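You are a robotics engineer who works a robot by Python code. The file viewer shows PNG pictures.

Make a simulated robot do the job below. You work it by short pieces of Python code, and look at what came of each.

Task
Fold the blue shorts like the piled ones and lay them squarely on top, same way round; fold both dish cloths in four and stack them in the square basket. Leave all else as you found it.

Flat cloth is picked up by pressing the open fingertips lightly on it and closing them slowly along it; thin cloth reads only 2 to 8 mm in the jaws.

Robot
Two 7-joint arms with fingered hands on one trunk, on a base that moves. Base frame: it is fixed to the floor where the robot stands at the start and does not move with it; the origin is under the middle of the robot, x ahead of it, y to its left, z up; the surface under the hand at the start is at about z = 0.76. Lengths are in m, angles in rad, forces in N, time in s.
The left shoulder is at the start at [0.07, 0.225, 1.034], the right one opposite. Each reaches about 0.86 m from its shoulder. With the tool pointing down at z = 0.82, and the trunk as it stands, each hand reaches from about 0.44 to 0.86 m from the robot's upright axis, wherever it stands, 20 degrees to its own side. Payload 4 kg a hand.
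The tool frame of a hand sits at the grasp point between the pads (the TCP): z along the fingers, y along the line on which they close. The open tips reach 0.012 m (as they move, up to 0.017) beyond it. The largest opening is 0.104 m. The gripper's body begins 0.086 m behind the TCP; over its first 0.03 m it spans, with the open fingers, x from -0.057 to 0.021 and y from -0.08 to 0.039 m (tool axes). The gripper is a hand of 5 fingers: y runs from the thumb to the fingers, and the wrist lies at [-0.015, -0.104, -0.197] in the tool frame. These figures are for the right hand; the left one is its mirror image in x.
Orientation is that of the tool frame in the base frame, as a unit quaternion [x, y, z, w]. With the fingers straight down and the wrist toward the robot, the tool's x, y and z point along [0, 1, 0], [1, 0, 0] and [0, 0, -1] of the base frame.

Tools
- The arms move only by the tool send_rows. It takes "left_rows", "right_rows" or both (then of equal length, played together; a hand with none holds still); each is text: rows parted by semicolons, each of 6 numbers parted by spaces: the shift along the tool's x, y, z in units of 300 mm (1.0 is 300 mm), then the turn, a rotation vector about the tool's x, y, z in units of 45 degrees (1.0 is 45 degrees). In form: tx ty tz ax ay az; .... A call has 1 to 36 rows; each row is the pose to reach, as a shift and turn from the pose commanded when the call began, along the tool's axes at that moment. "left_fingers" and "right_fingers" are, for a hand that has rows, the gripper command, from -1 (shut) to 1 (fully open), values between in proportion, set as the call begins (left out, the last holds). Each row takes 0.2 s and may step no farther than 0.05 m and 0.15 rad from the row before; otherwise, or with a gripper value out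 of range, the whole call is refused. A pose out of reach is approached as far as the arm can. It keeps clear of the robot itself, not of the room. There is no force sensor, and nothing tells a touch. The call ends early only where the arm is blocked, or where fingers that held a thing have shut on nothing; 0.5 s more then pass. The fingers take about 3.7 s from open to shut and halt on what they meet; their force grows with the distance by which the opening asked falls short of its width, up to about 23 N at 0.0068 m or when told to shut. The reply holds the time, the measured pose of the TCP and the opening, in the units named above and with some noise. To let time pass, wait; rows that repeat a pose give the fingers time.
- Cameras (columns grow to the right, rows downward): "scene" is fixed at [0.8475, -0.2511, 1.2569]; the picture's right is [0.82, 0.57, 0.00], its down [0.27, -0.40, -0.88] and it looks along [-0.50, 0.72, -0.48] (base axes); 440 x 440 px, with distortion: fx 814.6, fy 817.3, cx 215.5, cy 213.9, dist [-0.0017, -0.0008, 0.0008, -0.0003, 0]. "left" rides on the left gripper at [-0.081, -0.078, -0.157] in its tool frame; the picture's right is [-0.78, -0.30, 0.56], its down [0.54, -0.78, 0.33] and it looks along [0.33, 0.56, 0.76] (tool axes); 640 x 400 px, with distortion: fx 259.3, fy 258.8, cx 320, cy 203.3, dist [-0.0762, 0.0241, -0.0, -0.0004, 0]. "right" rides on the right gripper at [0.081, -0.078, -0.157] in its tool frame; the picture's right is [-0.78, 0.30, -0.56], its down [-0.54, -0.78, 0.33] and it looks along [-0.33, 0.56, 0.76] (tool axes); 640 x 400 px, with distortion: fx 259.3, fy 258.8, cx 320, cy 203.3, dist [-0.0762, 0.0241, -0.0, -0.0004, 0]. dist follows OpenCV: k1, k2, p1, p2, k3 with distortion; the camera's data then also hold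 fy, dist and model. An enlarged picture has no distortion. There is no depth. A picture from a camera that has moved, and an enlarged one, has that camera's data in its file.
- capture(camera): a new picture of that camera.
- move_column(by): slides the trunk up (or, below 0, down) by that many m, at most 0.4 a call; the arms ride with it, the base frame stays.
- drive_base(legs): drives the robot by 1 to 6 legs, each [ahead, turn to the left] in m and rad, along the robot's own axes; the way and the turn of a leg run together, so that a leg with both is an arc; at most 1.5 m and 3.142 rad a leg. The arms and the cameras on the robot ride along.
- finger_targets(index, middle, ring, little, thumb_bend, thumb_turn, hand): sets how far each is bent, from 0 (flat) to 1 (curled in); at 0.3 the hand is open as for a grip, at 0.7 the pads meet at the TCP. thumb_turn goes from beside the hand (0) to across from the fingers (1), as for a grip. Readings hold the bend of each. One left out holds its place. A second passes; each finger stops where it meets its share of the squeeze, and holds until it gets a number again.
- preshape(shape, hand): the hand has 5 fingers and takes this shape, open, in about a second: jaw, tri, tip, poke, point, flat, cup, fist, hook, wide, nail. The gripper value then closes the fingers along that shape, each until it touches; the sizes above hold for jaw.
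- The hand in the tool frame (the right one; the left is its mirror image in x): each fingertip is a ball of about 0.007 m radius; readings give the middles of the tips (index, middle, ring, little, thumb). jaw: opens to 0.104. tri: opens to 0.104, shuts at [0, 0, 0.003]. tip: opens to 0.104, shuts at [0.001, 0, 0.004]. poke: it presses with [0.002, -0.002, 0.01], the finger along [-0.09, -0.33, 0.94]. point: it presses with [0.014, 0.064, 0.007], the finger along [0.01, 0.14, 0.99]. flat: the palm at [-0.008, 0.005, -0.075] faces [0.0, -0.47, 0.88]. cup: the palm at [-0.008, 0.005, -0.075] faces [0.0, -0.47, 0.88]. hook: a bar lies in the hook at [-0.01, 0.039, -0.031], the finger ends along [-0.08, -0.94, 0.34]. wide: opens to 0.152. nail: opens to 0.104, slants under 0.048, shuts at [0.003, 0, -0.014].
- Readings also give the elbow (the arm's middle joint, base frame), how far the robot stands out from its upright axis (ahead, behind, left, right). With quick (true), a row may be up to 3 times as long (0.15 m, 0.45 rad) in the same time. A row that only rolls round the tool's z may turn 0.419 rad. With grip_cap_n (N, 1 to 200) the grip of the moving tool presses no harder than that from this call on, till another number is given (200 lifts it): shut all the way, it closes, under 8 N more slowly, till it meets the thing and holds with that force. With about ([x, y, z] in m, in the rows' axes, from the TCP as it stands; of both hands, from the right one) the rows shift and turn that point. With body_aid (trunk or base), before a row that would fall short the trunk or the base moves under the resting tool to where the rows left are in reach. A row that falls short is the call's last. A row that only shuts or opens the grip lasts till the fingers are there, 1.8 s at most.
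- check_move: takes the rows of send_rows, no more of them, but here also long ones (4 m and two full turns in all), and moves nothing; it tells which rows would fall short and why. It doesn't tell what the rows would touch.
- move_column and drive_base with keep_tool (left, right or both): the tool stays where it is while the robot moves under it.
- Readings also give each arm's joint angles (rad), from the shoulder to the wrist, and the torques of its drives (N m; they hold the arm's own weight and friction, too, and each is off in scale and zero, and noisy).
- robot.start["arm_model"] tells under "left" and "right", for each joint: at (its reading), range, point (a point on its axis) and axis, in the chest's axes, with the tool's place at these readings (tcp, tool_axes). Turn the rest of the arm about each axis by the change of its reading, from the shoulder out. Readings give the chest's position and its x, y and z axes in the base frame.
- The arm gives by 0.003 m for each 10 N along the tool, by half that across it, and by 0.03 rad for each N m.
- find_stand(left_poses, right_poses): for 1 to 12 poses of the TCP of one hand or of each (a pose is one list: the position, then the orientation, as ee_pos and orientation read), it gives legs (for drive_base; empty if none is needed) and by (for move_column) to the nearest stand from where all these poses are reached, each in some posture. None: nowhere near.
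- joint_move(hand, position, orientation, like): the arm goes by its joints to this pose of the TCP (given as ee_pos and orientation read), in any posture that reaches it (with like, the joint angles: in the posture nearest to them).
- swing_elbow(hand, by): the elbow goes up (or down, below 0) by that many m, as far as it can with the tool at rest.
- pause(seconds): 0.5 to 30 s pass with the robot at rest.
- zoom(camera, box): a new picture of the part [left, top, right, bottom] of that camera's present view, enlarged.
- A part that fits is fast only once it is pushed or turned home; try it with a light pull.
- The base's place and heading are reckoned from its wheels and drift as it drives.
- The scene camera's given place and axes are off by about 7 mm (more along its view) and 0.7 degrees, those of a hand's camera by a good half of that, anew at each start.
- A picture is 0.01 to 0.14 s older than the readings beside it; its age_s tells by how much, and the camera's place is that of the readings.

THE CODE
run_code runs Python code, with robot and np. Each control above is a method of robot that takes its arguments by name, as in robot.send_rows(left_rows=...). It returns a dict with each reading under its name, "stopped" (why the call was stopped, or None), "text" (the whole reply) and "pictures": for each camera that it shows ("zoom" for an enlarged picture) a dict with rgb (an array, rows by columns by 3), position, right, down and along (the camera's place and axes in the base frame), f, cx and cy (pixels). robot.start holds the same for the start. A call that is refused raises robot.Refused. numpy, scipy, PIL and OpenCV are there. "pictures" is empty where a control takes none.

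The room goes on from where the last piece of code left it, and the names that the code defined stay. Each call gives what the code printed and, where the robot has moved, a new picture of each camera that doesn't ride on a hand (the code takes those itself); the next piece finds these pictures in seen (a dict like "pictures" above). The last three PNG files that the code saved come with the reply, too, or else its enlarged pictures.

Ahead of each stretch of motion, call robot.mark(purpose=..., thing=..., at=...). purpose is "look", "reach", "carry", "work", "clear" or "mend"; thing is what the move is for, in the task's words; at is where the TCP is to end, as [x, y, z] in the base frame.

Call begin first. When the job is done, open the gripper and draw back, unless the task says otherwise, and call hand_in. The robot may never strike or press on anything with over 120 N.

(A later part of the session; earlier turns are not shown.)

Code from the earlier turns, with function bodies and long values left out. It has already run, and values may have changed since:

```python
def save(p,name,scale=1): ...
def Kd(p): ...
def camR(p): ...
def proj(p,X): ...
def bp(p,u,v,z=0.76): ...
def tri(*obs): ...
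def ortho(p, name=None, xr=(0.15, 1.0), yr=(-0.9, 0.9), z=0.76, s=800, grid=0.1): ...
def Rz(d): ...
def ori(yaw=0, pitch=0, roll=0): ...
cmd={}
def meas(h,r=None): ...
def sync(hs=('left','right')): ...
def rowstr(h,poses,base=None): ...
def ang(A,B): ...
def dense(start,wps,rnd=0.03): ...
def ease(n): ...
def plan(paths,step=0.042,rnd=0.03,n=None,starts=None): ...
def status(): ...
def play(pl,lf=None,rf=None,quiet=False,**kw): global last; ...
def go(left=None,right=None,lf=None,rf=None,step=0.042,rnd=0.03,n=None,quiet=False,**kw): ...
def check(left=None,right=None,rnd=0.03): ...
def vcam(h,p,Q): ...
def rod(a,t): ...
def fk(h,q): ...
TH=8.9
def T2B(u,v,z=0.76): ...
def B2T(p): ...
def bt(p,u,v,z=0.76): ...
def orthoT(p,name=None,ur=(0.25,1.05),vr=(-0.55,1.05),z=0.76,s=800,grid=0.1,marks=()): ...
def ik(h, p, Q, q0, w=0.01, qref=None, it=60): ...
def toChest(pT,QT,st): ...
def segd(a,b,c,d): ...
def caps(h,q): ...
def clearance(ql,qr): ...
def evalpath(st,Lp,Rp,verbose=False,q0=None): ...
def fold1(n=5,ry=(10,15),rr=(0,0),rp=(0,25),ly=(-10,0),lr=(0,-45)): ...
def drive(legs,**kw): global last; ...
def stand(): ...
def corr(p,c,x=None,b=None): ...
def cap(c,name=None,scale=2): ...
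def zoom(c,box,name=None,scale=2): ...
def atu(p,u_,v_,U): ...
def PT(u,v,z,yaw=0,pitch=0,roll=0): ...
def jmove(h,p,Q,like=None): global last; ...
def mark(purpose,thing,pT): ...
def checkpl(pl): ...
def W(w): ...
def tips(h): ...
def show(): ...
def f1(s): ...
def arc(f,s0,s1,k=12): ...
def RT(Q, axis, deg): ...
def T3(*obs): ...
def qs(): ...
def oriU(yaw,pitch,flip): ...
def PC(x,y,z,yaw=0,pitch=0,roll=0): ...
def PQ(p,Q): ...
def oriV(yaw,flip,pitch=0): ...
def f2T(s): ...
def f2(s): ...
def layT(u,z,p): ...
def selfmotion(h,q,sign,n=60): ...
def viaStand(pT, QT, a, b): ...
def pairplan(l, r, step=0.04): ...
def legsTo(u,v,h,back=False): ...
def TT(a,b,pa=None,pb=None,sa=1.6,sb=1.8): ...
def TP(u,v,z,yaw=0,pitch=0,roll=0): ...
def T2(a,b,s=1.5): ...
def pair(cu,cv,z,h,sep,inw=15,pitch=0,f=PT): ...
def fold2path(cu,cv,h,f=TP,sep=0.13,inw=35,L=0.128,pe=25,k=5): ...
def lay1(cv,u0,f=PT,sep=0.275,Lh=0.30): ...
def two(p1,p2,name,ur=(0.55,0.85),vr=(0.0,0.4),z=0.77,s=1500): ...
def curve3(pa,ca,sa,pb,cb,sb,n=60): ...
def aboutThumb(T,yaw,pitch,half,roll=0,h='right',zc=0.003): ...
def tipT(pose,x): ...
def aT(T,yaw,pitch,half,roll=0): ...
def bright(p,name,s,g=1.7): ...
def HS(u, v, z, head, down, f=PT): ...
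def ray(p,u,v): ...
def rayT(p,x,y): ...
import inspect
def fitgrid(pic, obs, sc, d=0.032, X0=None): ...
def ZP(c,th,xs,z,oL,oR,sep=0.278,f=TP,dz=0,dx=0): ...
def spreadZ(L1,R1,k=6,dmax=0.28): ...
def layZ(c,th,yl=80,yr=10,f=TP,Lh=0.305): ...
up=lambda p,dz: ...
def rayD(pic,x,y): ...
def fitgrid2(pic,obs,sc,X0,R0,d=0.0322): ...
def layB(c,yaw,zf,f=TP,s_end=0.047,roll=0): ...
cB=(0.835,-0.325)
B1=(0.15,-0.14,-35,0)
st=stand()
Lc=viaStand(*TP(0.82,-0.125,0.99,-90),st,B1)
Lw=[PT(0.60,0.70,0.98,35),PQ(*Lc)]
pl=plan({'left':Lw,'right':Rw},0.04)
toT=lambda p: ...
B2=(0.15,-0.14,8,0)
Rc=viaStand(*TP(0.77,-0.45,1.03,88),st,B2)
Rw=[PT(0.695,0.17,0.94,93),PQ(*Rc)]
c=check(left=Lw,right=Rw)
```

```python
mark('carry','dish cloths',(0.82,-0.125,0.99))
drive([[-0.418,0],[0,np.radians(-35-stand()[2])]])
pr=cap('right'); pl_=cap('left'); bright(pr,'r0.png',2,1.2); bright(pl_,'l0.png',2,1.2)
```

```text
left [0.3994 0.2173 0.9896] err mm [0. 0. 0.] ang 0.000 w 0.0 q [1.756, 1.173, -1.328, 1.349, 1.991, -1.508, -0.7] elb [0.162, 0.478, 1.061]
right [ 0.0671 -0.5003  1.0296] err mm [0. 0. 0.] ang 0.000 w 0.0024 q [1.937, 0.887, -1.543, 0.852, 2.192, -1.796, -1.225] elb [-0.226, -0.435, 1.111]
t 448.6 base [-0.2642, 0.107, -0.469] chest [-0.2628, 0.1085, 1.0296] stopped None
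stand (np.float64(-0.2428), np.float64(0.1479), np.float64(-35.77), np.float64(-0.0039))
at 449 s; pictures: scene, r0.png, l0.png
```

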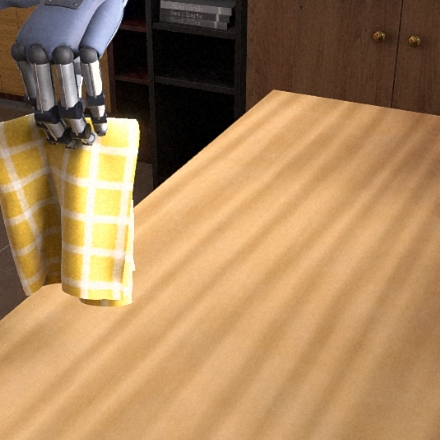

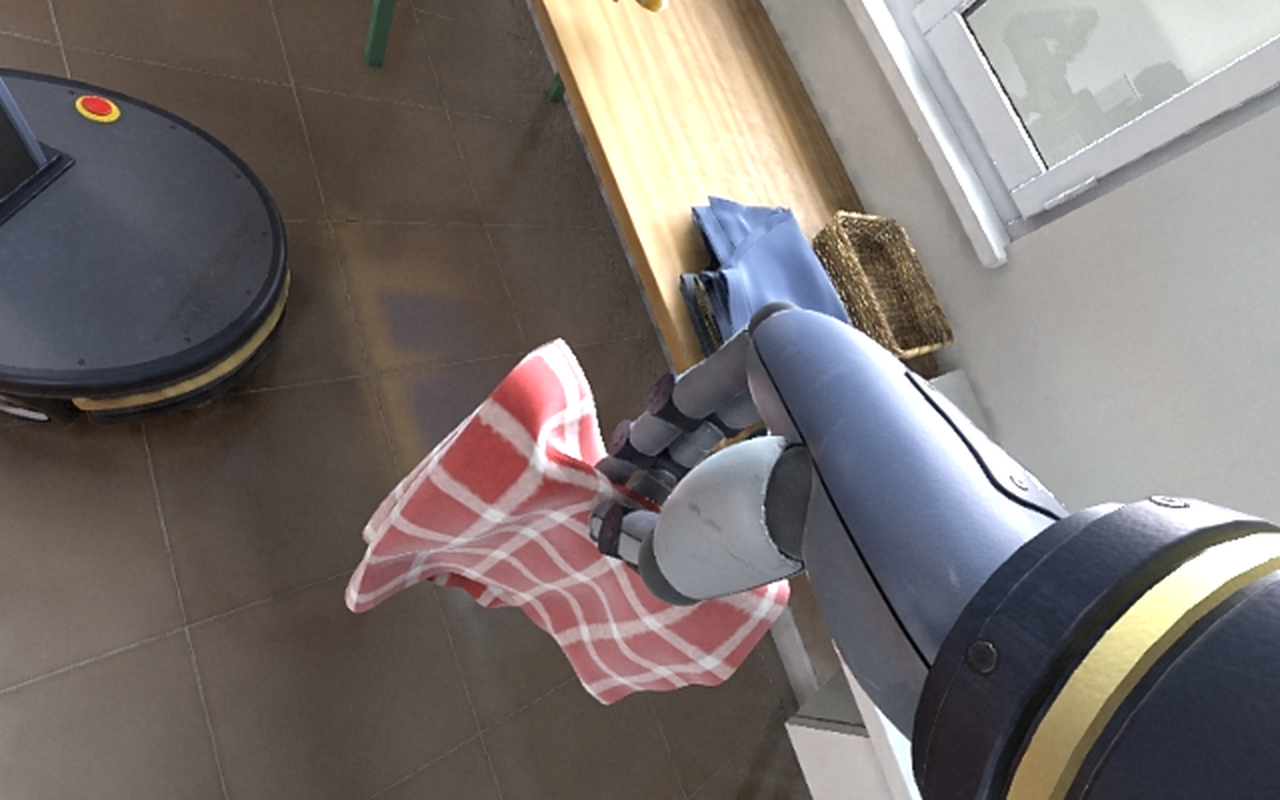

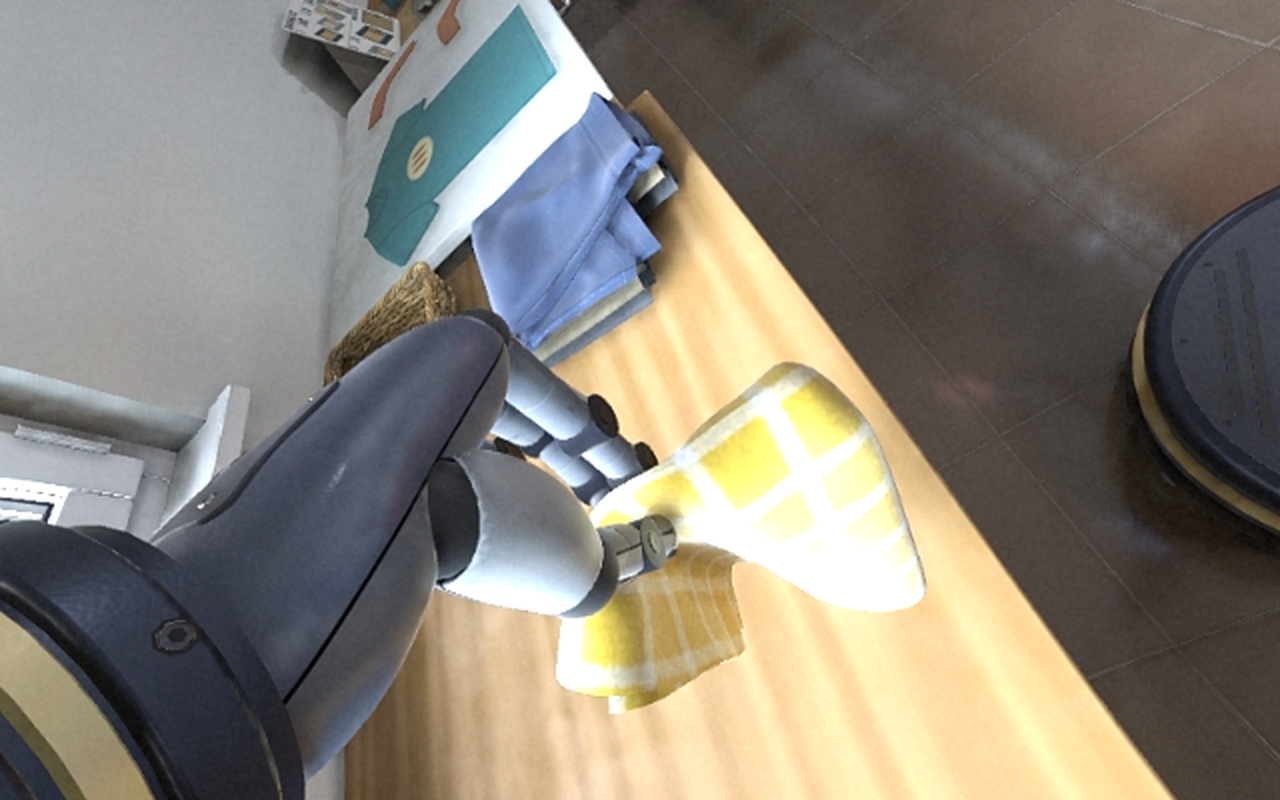

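```python
ps=cap('scene'); z3=zoom('scene',[0,100,210,310]); bright(z3,'z1.png',2,0.95)
print('left front leg',bt(pr,553/2,100/2,0.0),'table corner',bt(pl_,647/2,90/2,0.762),'edge',bt(pl_,1100/2,700/2,0.762),bt(pr,600/2,150/2,0.762))
z1=zoom('right',[250,20,420,200]); bright(z1,'z0.png',2,1.4)
for z in (0.83,): print([bt(pr,x/2,y/2,z) for x,y in [(838,212),(897,220),(952,340),(900,358)]])
```

```text
left front leg [0.9711 0.8766 0.    ] table corner [ 0.3312 -0.4825  0.762 ] edge [0.3281 0.28   0.762 ] [ 0.3131 -0.0801  0.762 ]
[array([ 0.7167, -0.1927,  0.83  ]), array([ 0.9488, -0.1925,  0.83  ]), array([ 0.9373, -0.4513,  0.83  ]), array([ 0.6977, -0.457 ,  0.83  ])]
at 451 s; pictures: z1.png, z0.png
```

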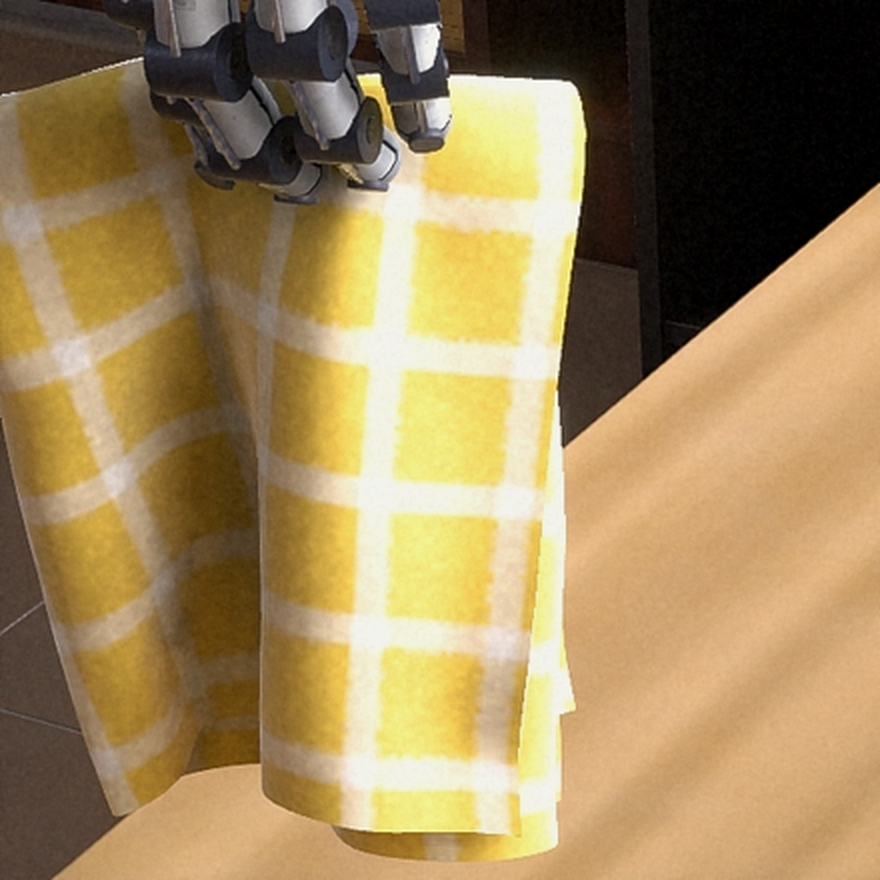

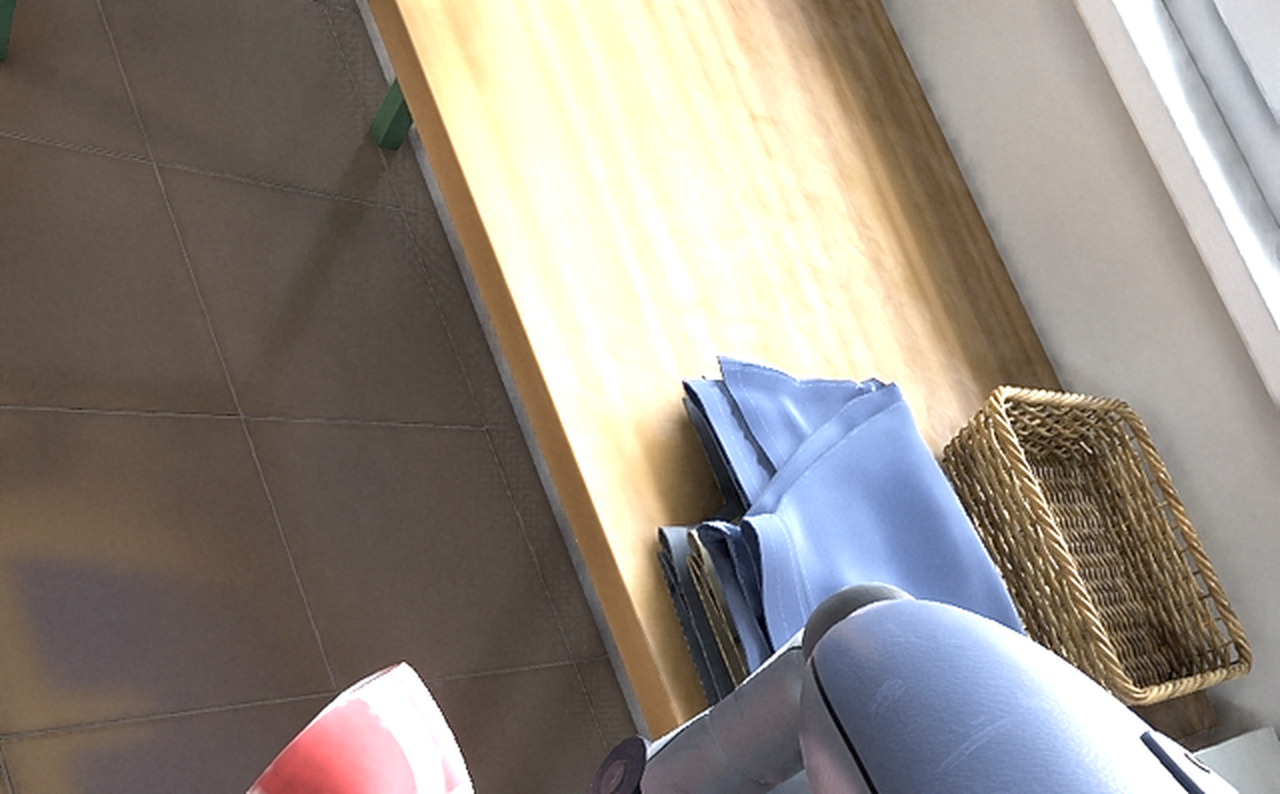

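```python
drive([[0.48,0]])
pr=cap('right'); pl_=cap('left'); bright(pr,'r0.png',2,1.2); bright(pl_,'l0.png',2,1.2); show()
```

```text
left [0.8011 0.0181 0.9894] err mm [0. 0. 0.] ang 0.000 w 0.0 q [1.756, 1.173, -1.328, 1.349, 1.991, -1.506, -0.7] elb [0.563, 0.279, 1.061]
right [ 0.4712 -0.7004  1.0291] err mm [0. 0. 0.] ang 0.000 w 0.0024 q [1.937, 0.887, -1.543, 0.852, 2.192, -1.796, -1.225] elb [0.178, -0.636, 1.111]
t 453.9 base [0.1413, -0.0928, -0.464] chest [0.1393, -0.0927, 1.0296] stopped None
stand (np.float64(0.1233), np.float64(-0.1131), np.float64(-35.49), np.float64(-0.0039))
left T [ 0.7943 -0.1061  0.9894] w 0.0 bend [0.7, 0.71, 0.72, 0.72, 0.68, 1.0] tq [12.15, -1.87, 6.13, 0.21, 0.48, 0.4, 0.08]
   tips [[-0.0056, 0.0025, 0.0031], [0.0109, 0.003, 0.0055], [0.0273, 0.0004, 0.0002], [0.0429, 0.0009, -0.0111], [0.0006, -0.0123, 0.0022]]
   tipz [0.9793 0.9769 0.9821 0.9933 0.9802]
right T [ 0.3572 -0.7649  1.0291] w 0.0024 bend [0.7, 0.71, 0.71, 0.72, 0.67, 1.0] tq [21.33, -3.55, 6.04, -1.67, 0.5, 0.28, 0.06]
   tips [[0.0067, 0.0053, 0.0042], [-0.0102, 0.0048, 0.003], [-0.0282, 0.0007, 0.0013], [-0.0428, 0.0022, -0.0122], [0.0005, -0.0109, 0.0023]]
   tipz [1.0179 1.0191 1.0208 1.0343 1.0198]
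at 454 s; pictures: scene, r0.png, l0.png
```

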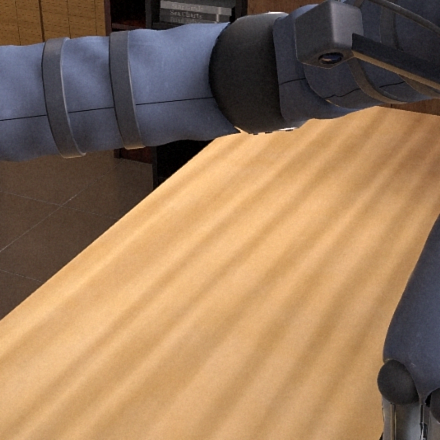

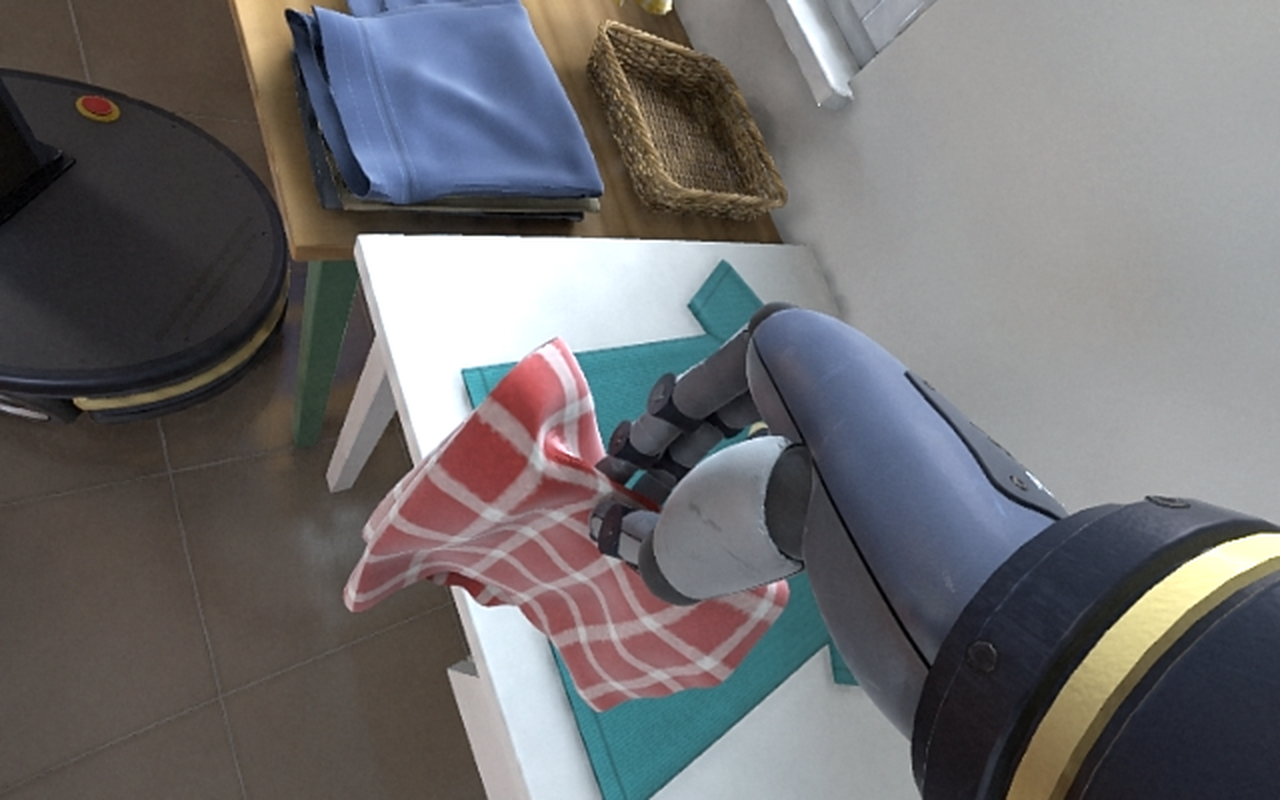

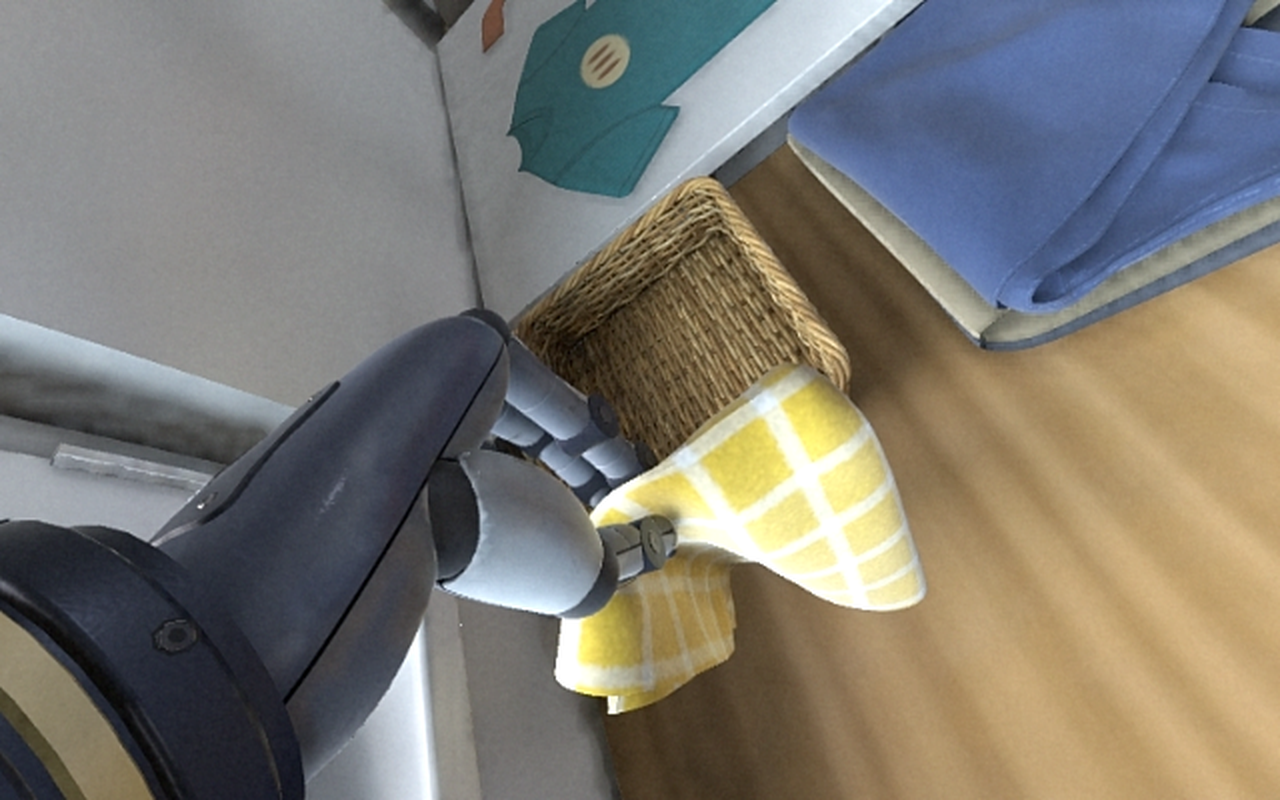

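```python
z1=zoom('right',[270,0,420,120]); bright(z1,'z0.png',2,1.6)
z2=zoom('left',[235,75,445,240]); bright(z2,'z1.png',2,1.4)
two(z2,z1,'o.png',(0.64,1.02),(-0.52,-0.13),0.83,1800)
```

```text
at 456 s; pictures: z0.png, z1.png, o.png
```

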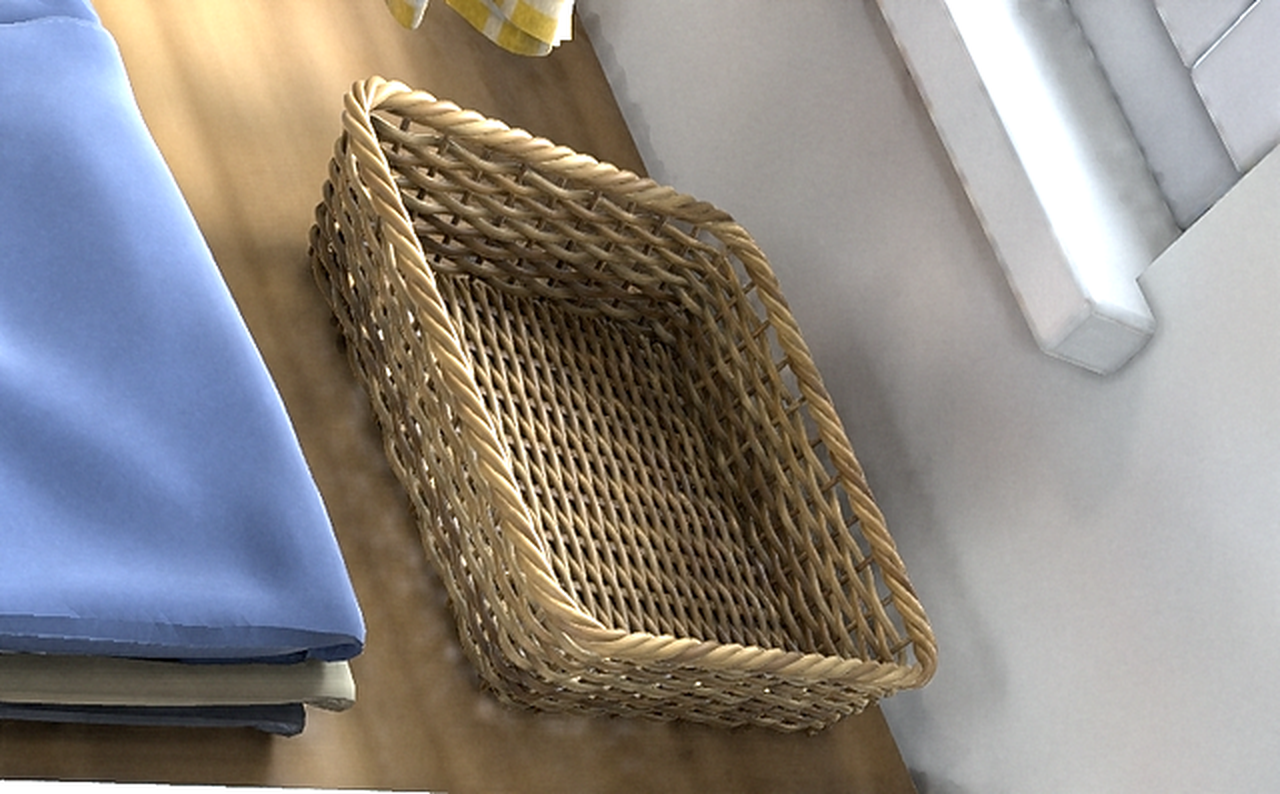

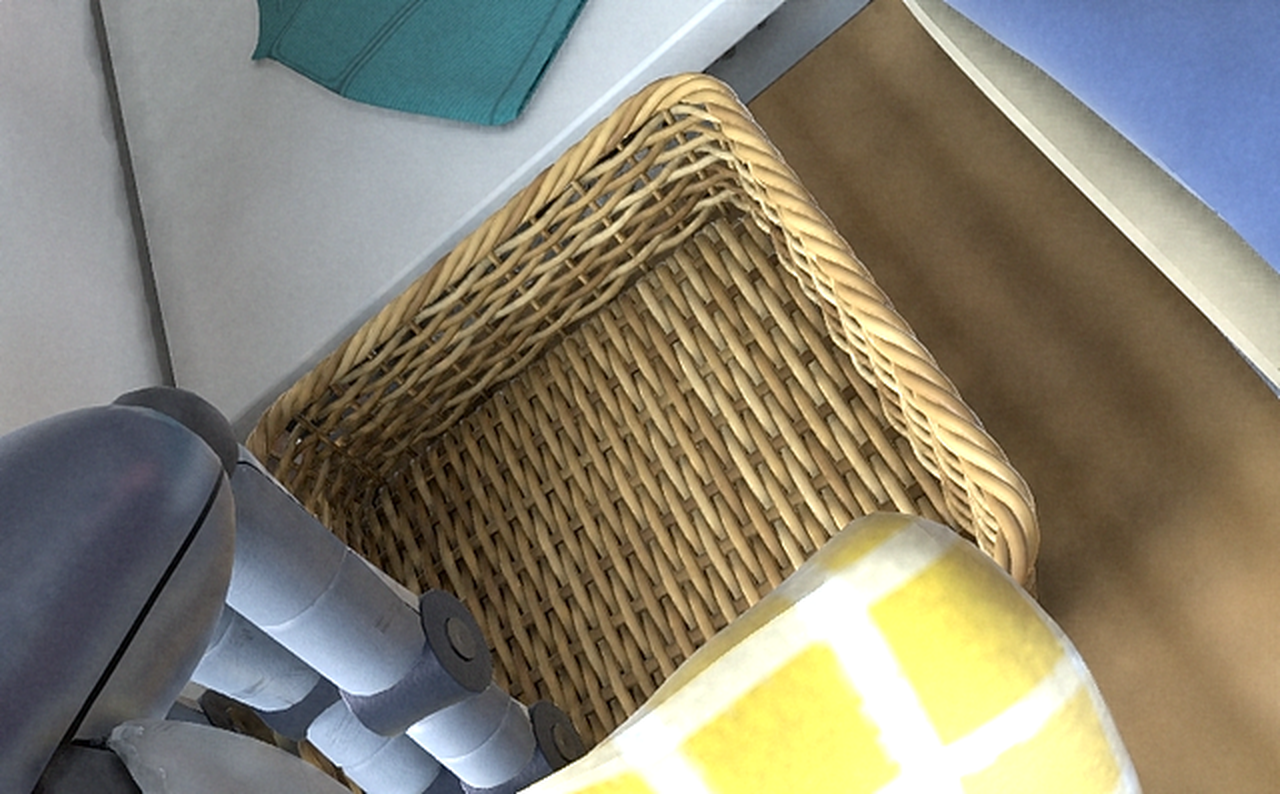

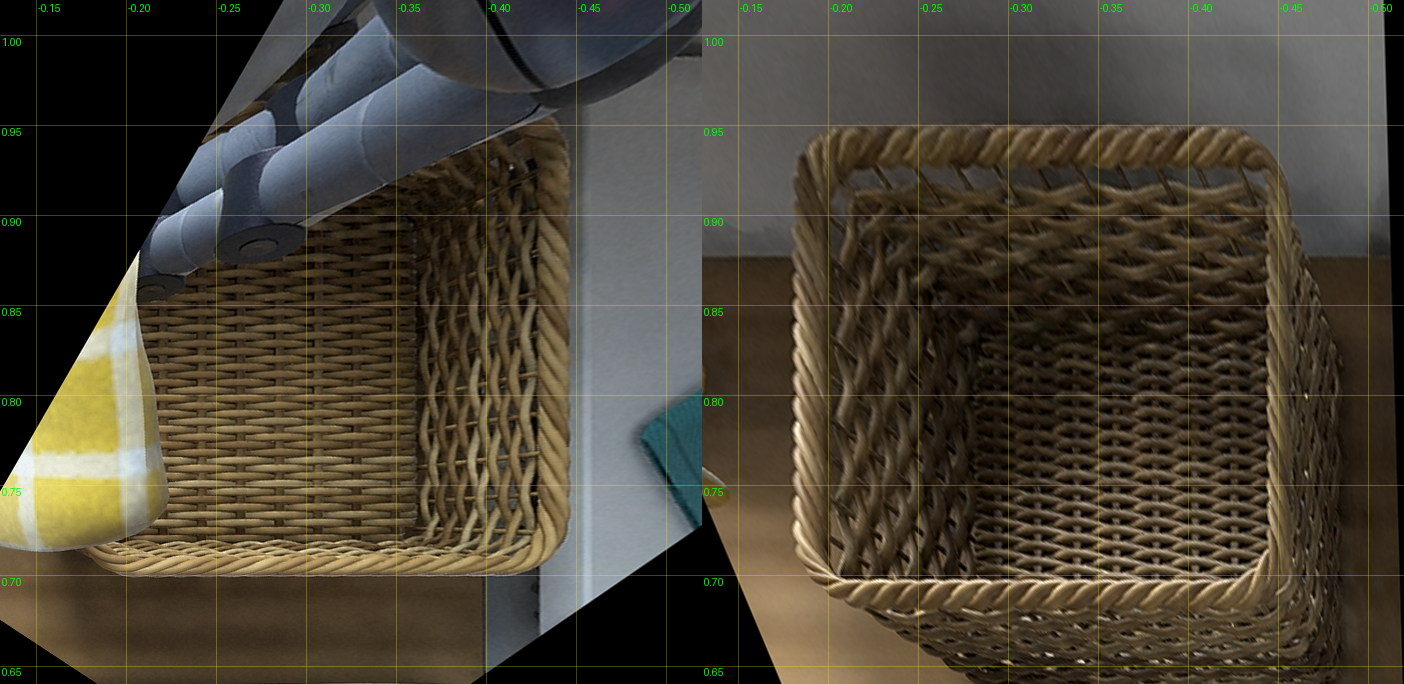

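```python
cB=(0.829,-0.317)
def PB(s,z,p,yaw=-90,roll=0,c=None,f=PT,du=0):
    c=c or cB; return f(c[0]+du+s*np.cos(np.radians(yaw)),c[1]+s*np.sin(np.radians(yaw)),z,yaw,p,roll)
w=[(-0.195,0.945,0),(-0.15,0.927,-8),(-0.10,0.90,-15),(-0.06,0.867,-20),(-0.02,0.842,-20),(0.015,0.822,-18),(0.04,0.803,-15),(0.046,0.797,-15)]
print(evalpath(stand(),[PB(*x,roll=4,f=TP) for x in w],[toT(cmd['right'])]*len(w),True,qs()))
c=check(left=[PB(*x,roll=4) for x in w])
if 'every row is in reach' in c['text']:
    mark('carry','yellow dish cloth',(0.829,-0.363,0.797))
    go(left=[PB(*x,roll=4) for x in w[:5]],step=0.022)
    pl_=cap('left'); bright(pl_,'l0.png',2,1.2); z1=zoom('right',[270,0,420,120]); bright(z1,'z0.png',2,1.4)
```

```text
[ 1.61  1.13 -1.26  1.3   1.9  -1.4  -0.78] [ 1.98  0.89 -1.63  0.85  2.25 -1.77 -1.24] 0.000 0.000 clr 0.330 0.352
[ 1.64  0.98 -1.34  1.25  1.78 -1.42 -0.68] [ 1.98  0.89 -1.63  0.85  2.25 -1.77 -1.24] 0.000 0.000 clr 0.330 0.352
[ 1.65  0.8  -1.42  1.14  1.7  -1.43 -0.62] [ 1.98  0.89 -1.64  0.85  2.25 -1.77 -1.24] 0.000 0.000 clr 0.330 0.352
[ 1.62  0.64 -1.47  1.    1.64 -1.42 -0.6 ] [ 1.98  0.89 -1.64  0.85  2.25 -1.77 -1.24] 0.000 0.000 clr 0.330 0.341
[ 1.57  0.52 -1.44  0.87  1.6  -1.39 -0.62] [ 1.98  0.89 -1.64  0.85  2.25 -1.77 -1.24] 0.000 0.000 clr 0.330 0.329
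[ 1.52  0.42 -1.37  0.75  1.55 -1.35 -0.66] [ 1.98  0.89 -1.64  0.85  2.25 -1.77 -1.24] 0.000 0.000 clr 0.330 0.318
[ 1.47  0.35 -1.3   0.67  1.51 -1.3  -0.69] [ 1.98  0.89 -1.64  0.85  2.25 -1.77 -1.24] 0.000 0.000 clr 0.330 0.309
[ 1.46  0.32 -1.26  0.62  1.48 -1.3  -0.71] [ 1.98  0.89 -1.64  0.85  2.25 -1.77 -1.24] 0.000 0.000 clr 0.330 0.305
[0.    0.33  0.305 0.624]
every row is in reach
left fingertips at the last pose, as now bent (base frame): [[0.87, -0.233, 0.792], [0.886, -0.231, 0.793], [0.903, -0.226, 0.799], [0.917, -0.228, 0.812], [0.873, -0.219, 0.798]]
left [ 0.8646 -0.1656  0.8425] err mm [-0.4 -0.4  0.5] ang 0.004 w 0.0 q [1.609, 0.525, -1.517, 0.876, 1.663, -1.361, -0.616] elb [0.633, 0.0771, 1.041]
right [ 0.4707 -0.7005  1.0293] err mm [-0.5 -0.1  0.2] ang 0.000 w 0.0024 q [1.941, 0.883, -1.543, 0.846, 2.192, -1.799, -1.225] elb [0.179, -0.636, 1.11]
t 459.0 base [0.1413, -0.0928, -0.464] chest [0.1389, -0.0927, 1.028] stopped None
at 459 s; pictures: scene, l0.png, z0.png
```

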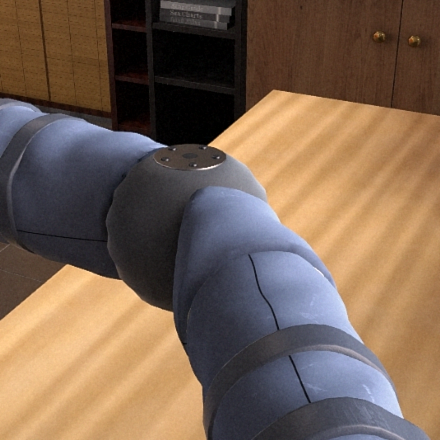

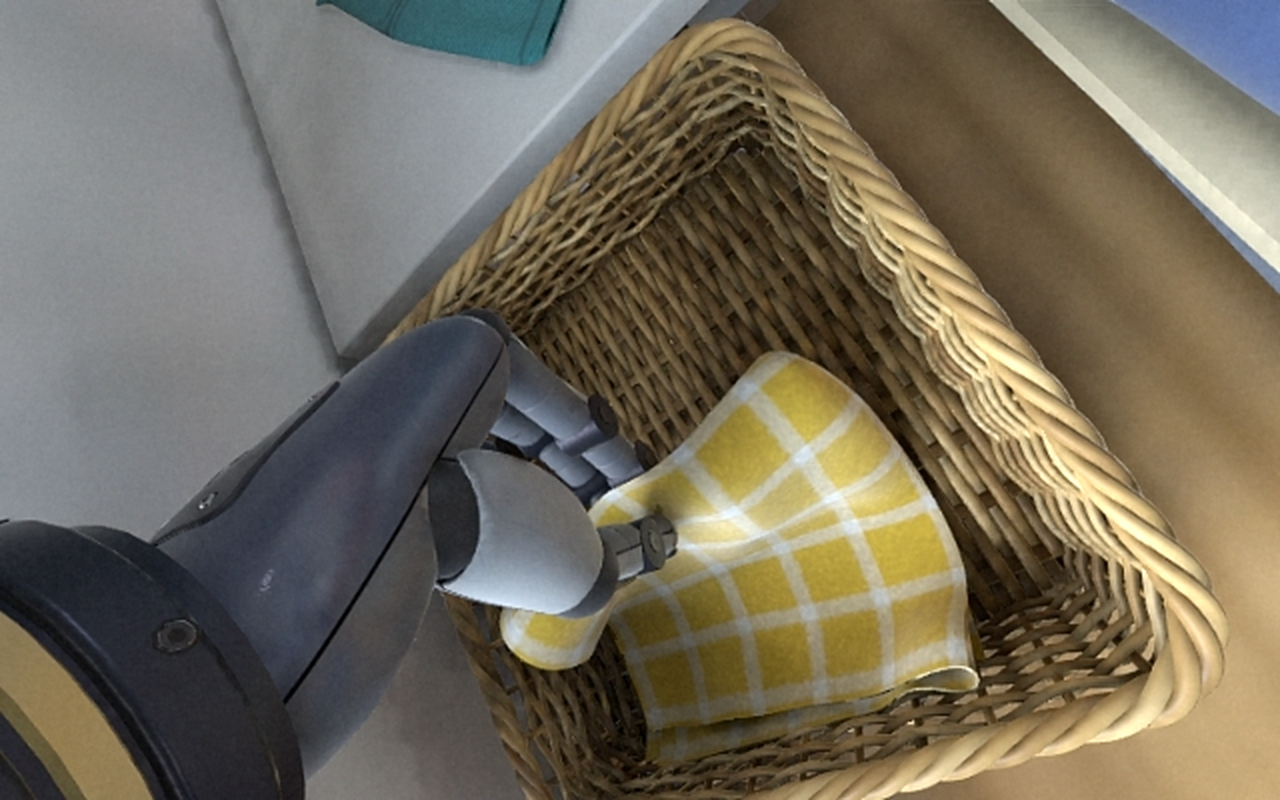

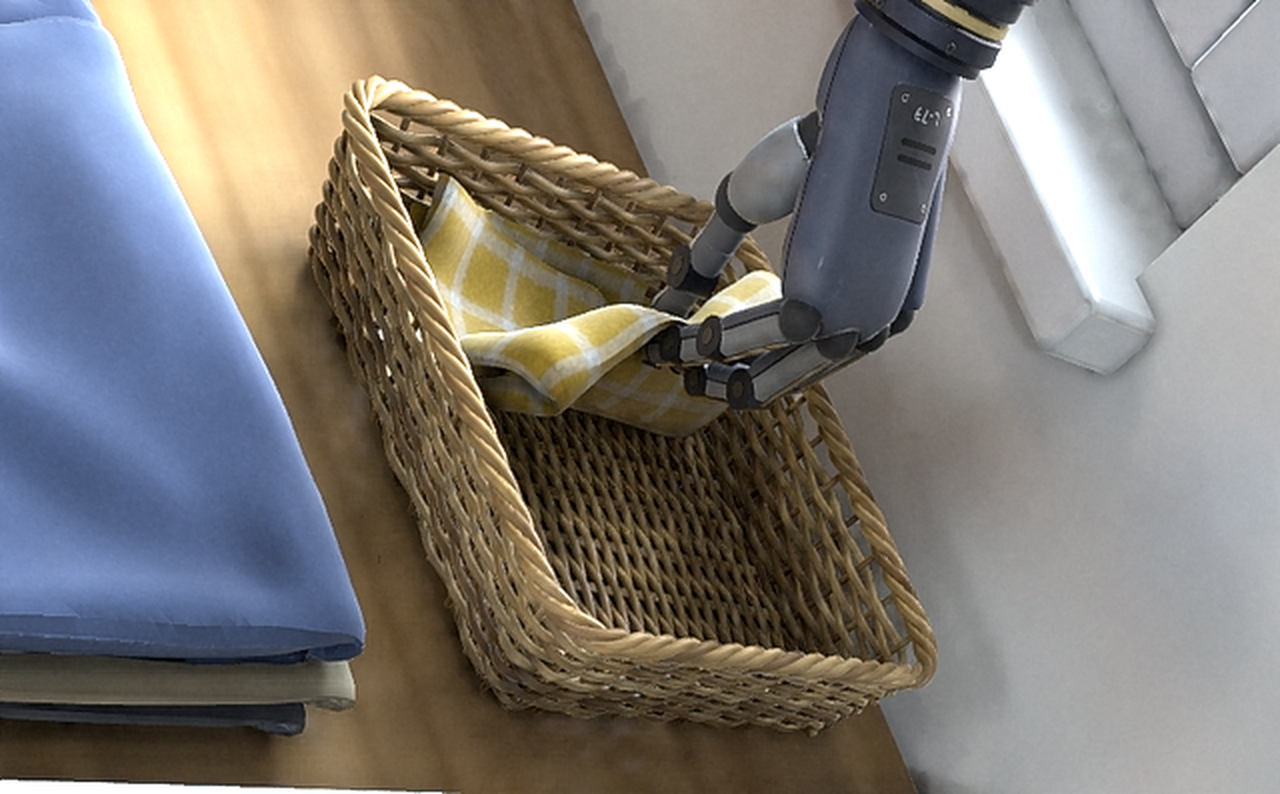

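```python
go(left=[PB(*x,roll=4) for x in [(0.02,0.825,-20),(0.042,0.808,-18),(0.05,0.797,-15)]],step=0.018); show()
pl_=cap('left'); bright(pl_,'l0.png',2,1.2); z1=zoom('right',[270,0,420,120]); bright(z1,'z0.png',2,1.4)
orthoT(pl_,'o.png',(0.68,0.98),(-0.47,-0.17),0.775,2400,0.05)
```

```text
left [ 0.8761 -0.2345  0.7973] err mm [ 0.3 -0.2  0.3] ang 0.005 w 0.0 q [1.532, 0.321, -1.517, 0.602, 1.709, -1.22, -0.717] elb [0.626, 0.01, 1.019]
right [ 0.4706 -0.7003  1.0293] err mm [-0.6  0.1  0.2] ang 0.000 w 0.0024 q [1.936, 0.887, -1.543, 0.853, 2.192, -1.796, -1.225] elb [0.178, -0.636, 1.111]
t 461.3 base [0.1413, -0.0928, -0.464] chest [0.1387, -0.0926, 1.0301] stopped None
left T [ 0.8293 -0.3672  0.7973] w 0.0 bend [0.7, 0.71, 0.72, 0.72, 0.68, 1.0] tq [20.36, 0.96, 3.85, 0.86, 0.11, 0.37, 0.13]
   tips [[-0.0056, 0.0025, 0.0031], [0.0109, 0.003, 0.0055], [0.0273, 0.0004, 0.0002], [0.0429, 0.0009, -0.0111], [0.0, -0.0112, 0.0023]]
   tipz [0.7863 0.785  0.792  0.8039 0.791 ]
right T [ 0.3566 -0.7647  1.0293] w 0.0024 bend [0.7, 0.71, 0.71, 0.72, 0.67, 1.0] tq [21.28, -3.13, 5.87, -0.87, 0.56, 0.29, -0.01]
   tips [[0.0067, 0.0053, 0.0042], [-0.0102, 0.0048, 0.003], [-0.0282, 0.0007, 0.0013], [-0.0428, 0.0022, -0.0122], [0.0005, -0.0109, 0.0023]]
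   tipz [1.0181 1.0193 1.021  1.0345 1.02  ]
at 462 s; pictures: scene, l0.png, z0.png, o.png
```

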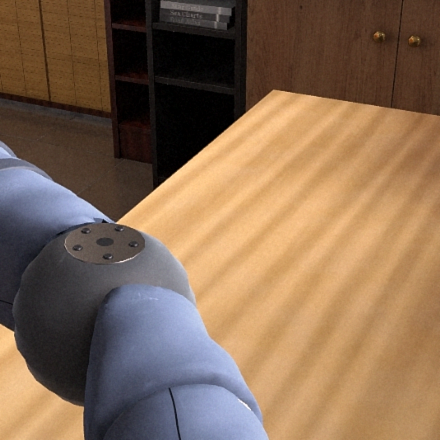

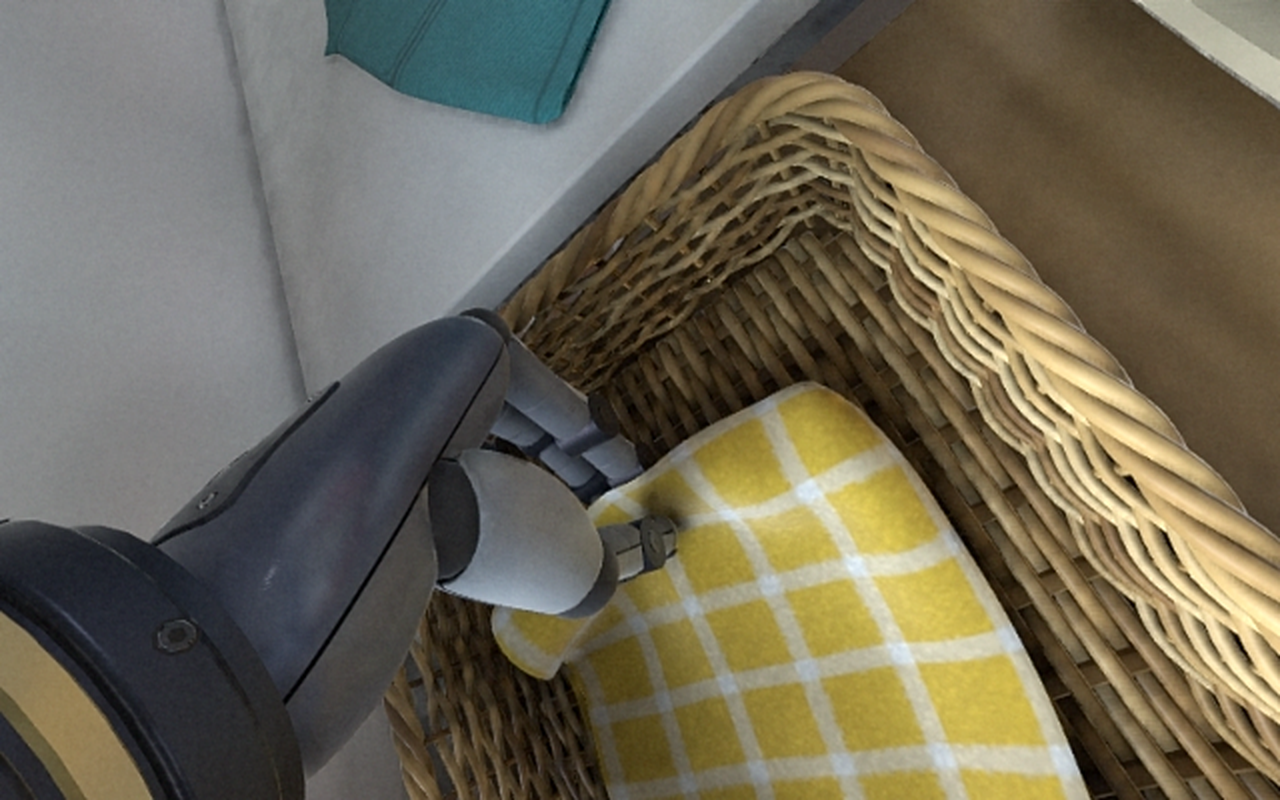

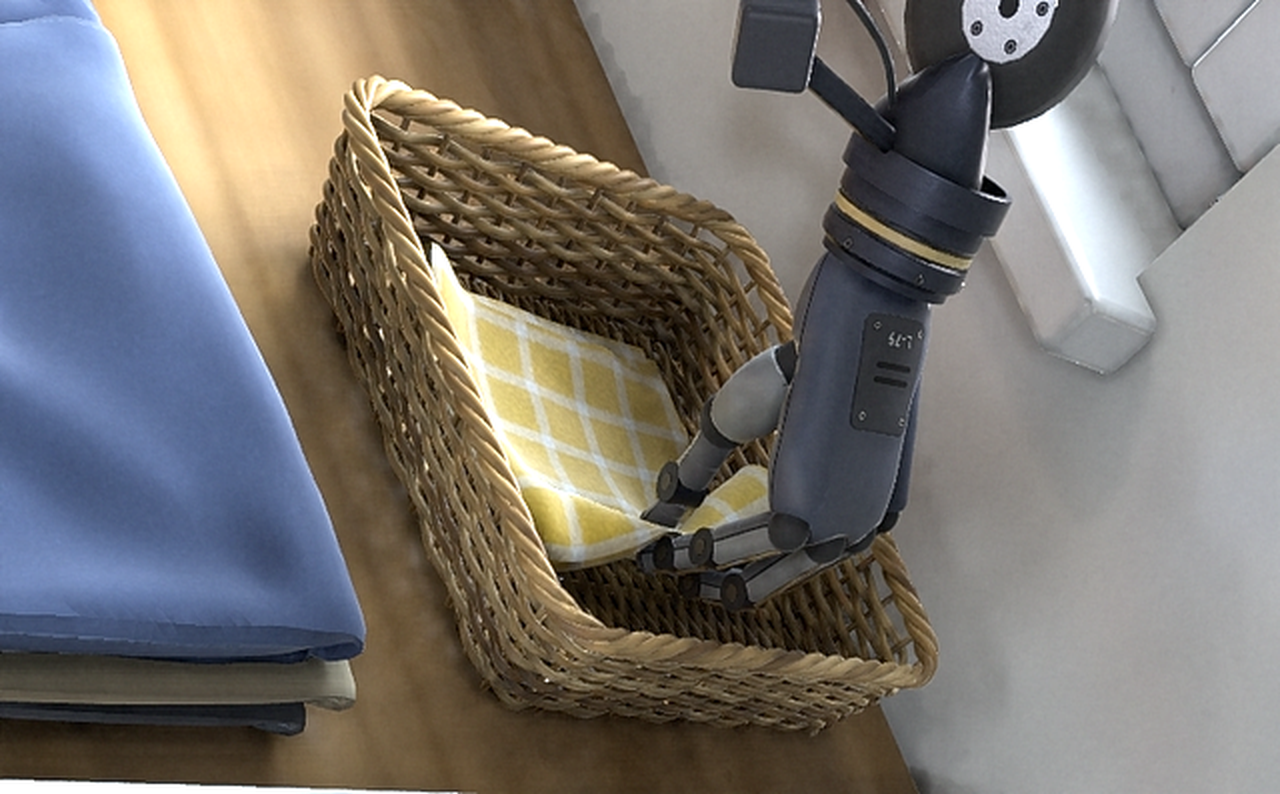

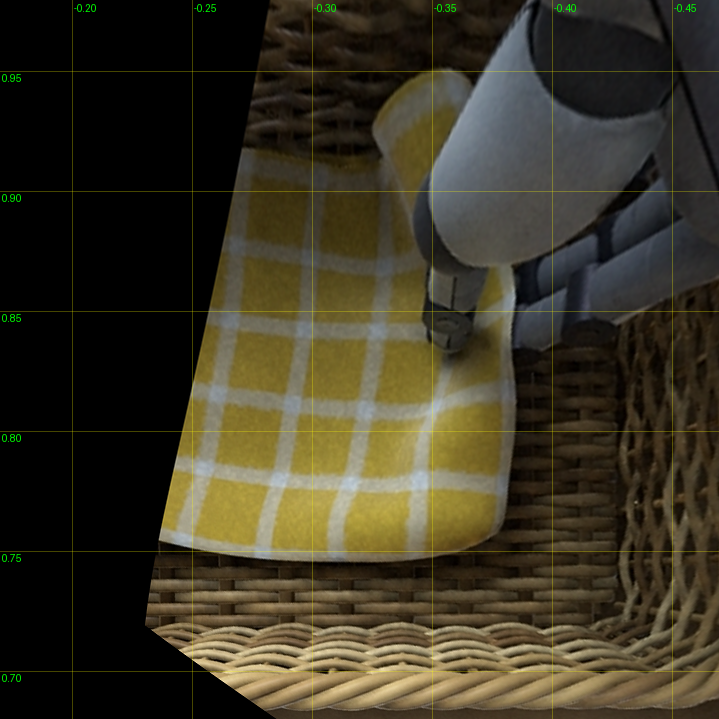

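```python
mark('clear','yellow dish cloth',(0.829,-0.372,0.80))
go(left=[PB(0.053,0.797,-5,roll=4)],lf=W(0.032),n=5); show()
pl_=cap('left'); bright(pl_,'l0.png',2,1.3); z1=zoom('right',[270,0,420,120]); bright(z1,'z0.png',2,1.4)
```

```text
left [ 0.8769 -0.2373  0.7981] err mm [ 0.6 -0.   1.1] ang 0.005 w 0.0337 q [1.48, 0.457, -1.442, 0.791, 1.742, -1.093, -0.71] elb [0.631, 0.055, 1.005]
right [ 0.4707 -0.7005  1.0293] err mm [-0.5 -0.1  0.2] ang 0.000 w 0.0024 q [1.937, 0.887, -1.543, 0.852, 2.192, -1.796, -1.225] elb [0.178, -0.636, 1.111]
t 462.8 base [0.1413, -0.0928, -0.464] chest [0.1389, -0.0927, 1.03] stopped None
left T [ 0.8296 -0.3701  0.7981] w 0.0337 bend [0.58, 0.58, 0.58, 0.58, 0.57, 1.0] tq [19.53, 1.39, 5.35, 1.17, 0.35, 0.52, 0.06]
   tips [[-0.006, 0.0229, 0.0041], [0.0108, 0.0235, 0.0035], [0.0284, 0.0242, -0.0004], [0.0436, 0.0245, -0.0126], [0.0003, -0.0258, 0.0037]]
   tipz [0.7846 0.7863 0.7914 0.8047 0.7897]
right T [ 0.3567 -0.7649  1.0293] w 0.0024 bend [0.7, 0.71, 0.71, 0.72, 0.67, 1.0] tq [21.9, -3.49, 7.06, -0.71, 0.55, 0.29, 0.02]
   tips [[0.0067, 0.0053, 0.0042], [-0.0102, 0.0048, 0.003], [-0.0282, 0.0007, 0.0013], [-0.0428, 0.0022, -0.0122], [0.0005, -0.0109, 0.0023]]
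   tipz [1.0181 1.0193 1.021  1.0345 1.02  ]
at 463 s; pictures: scene, l0.png, z0.png
```

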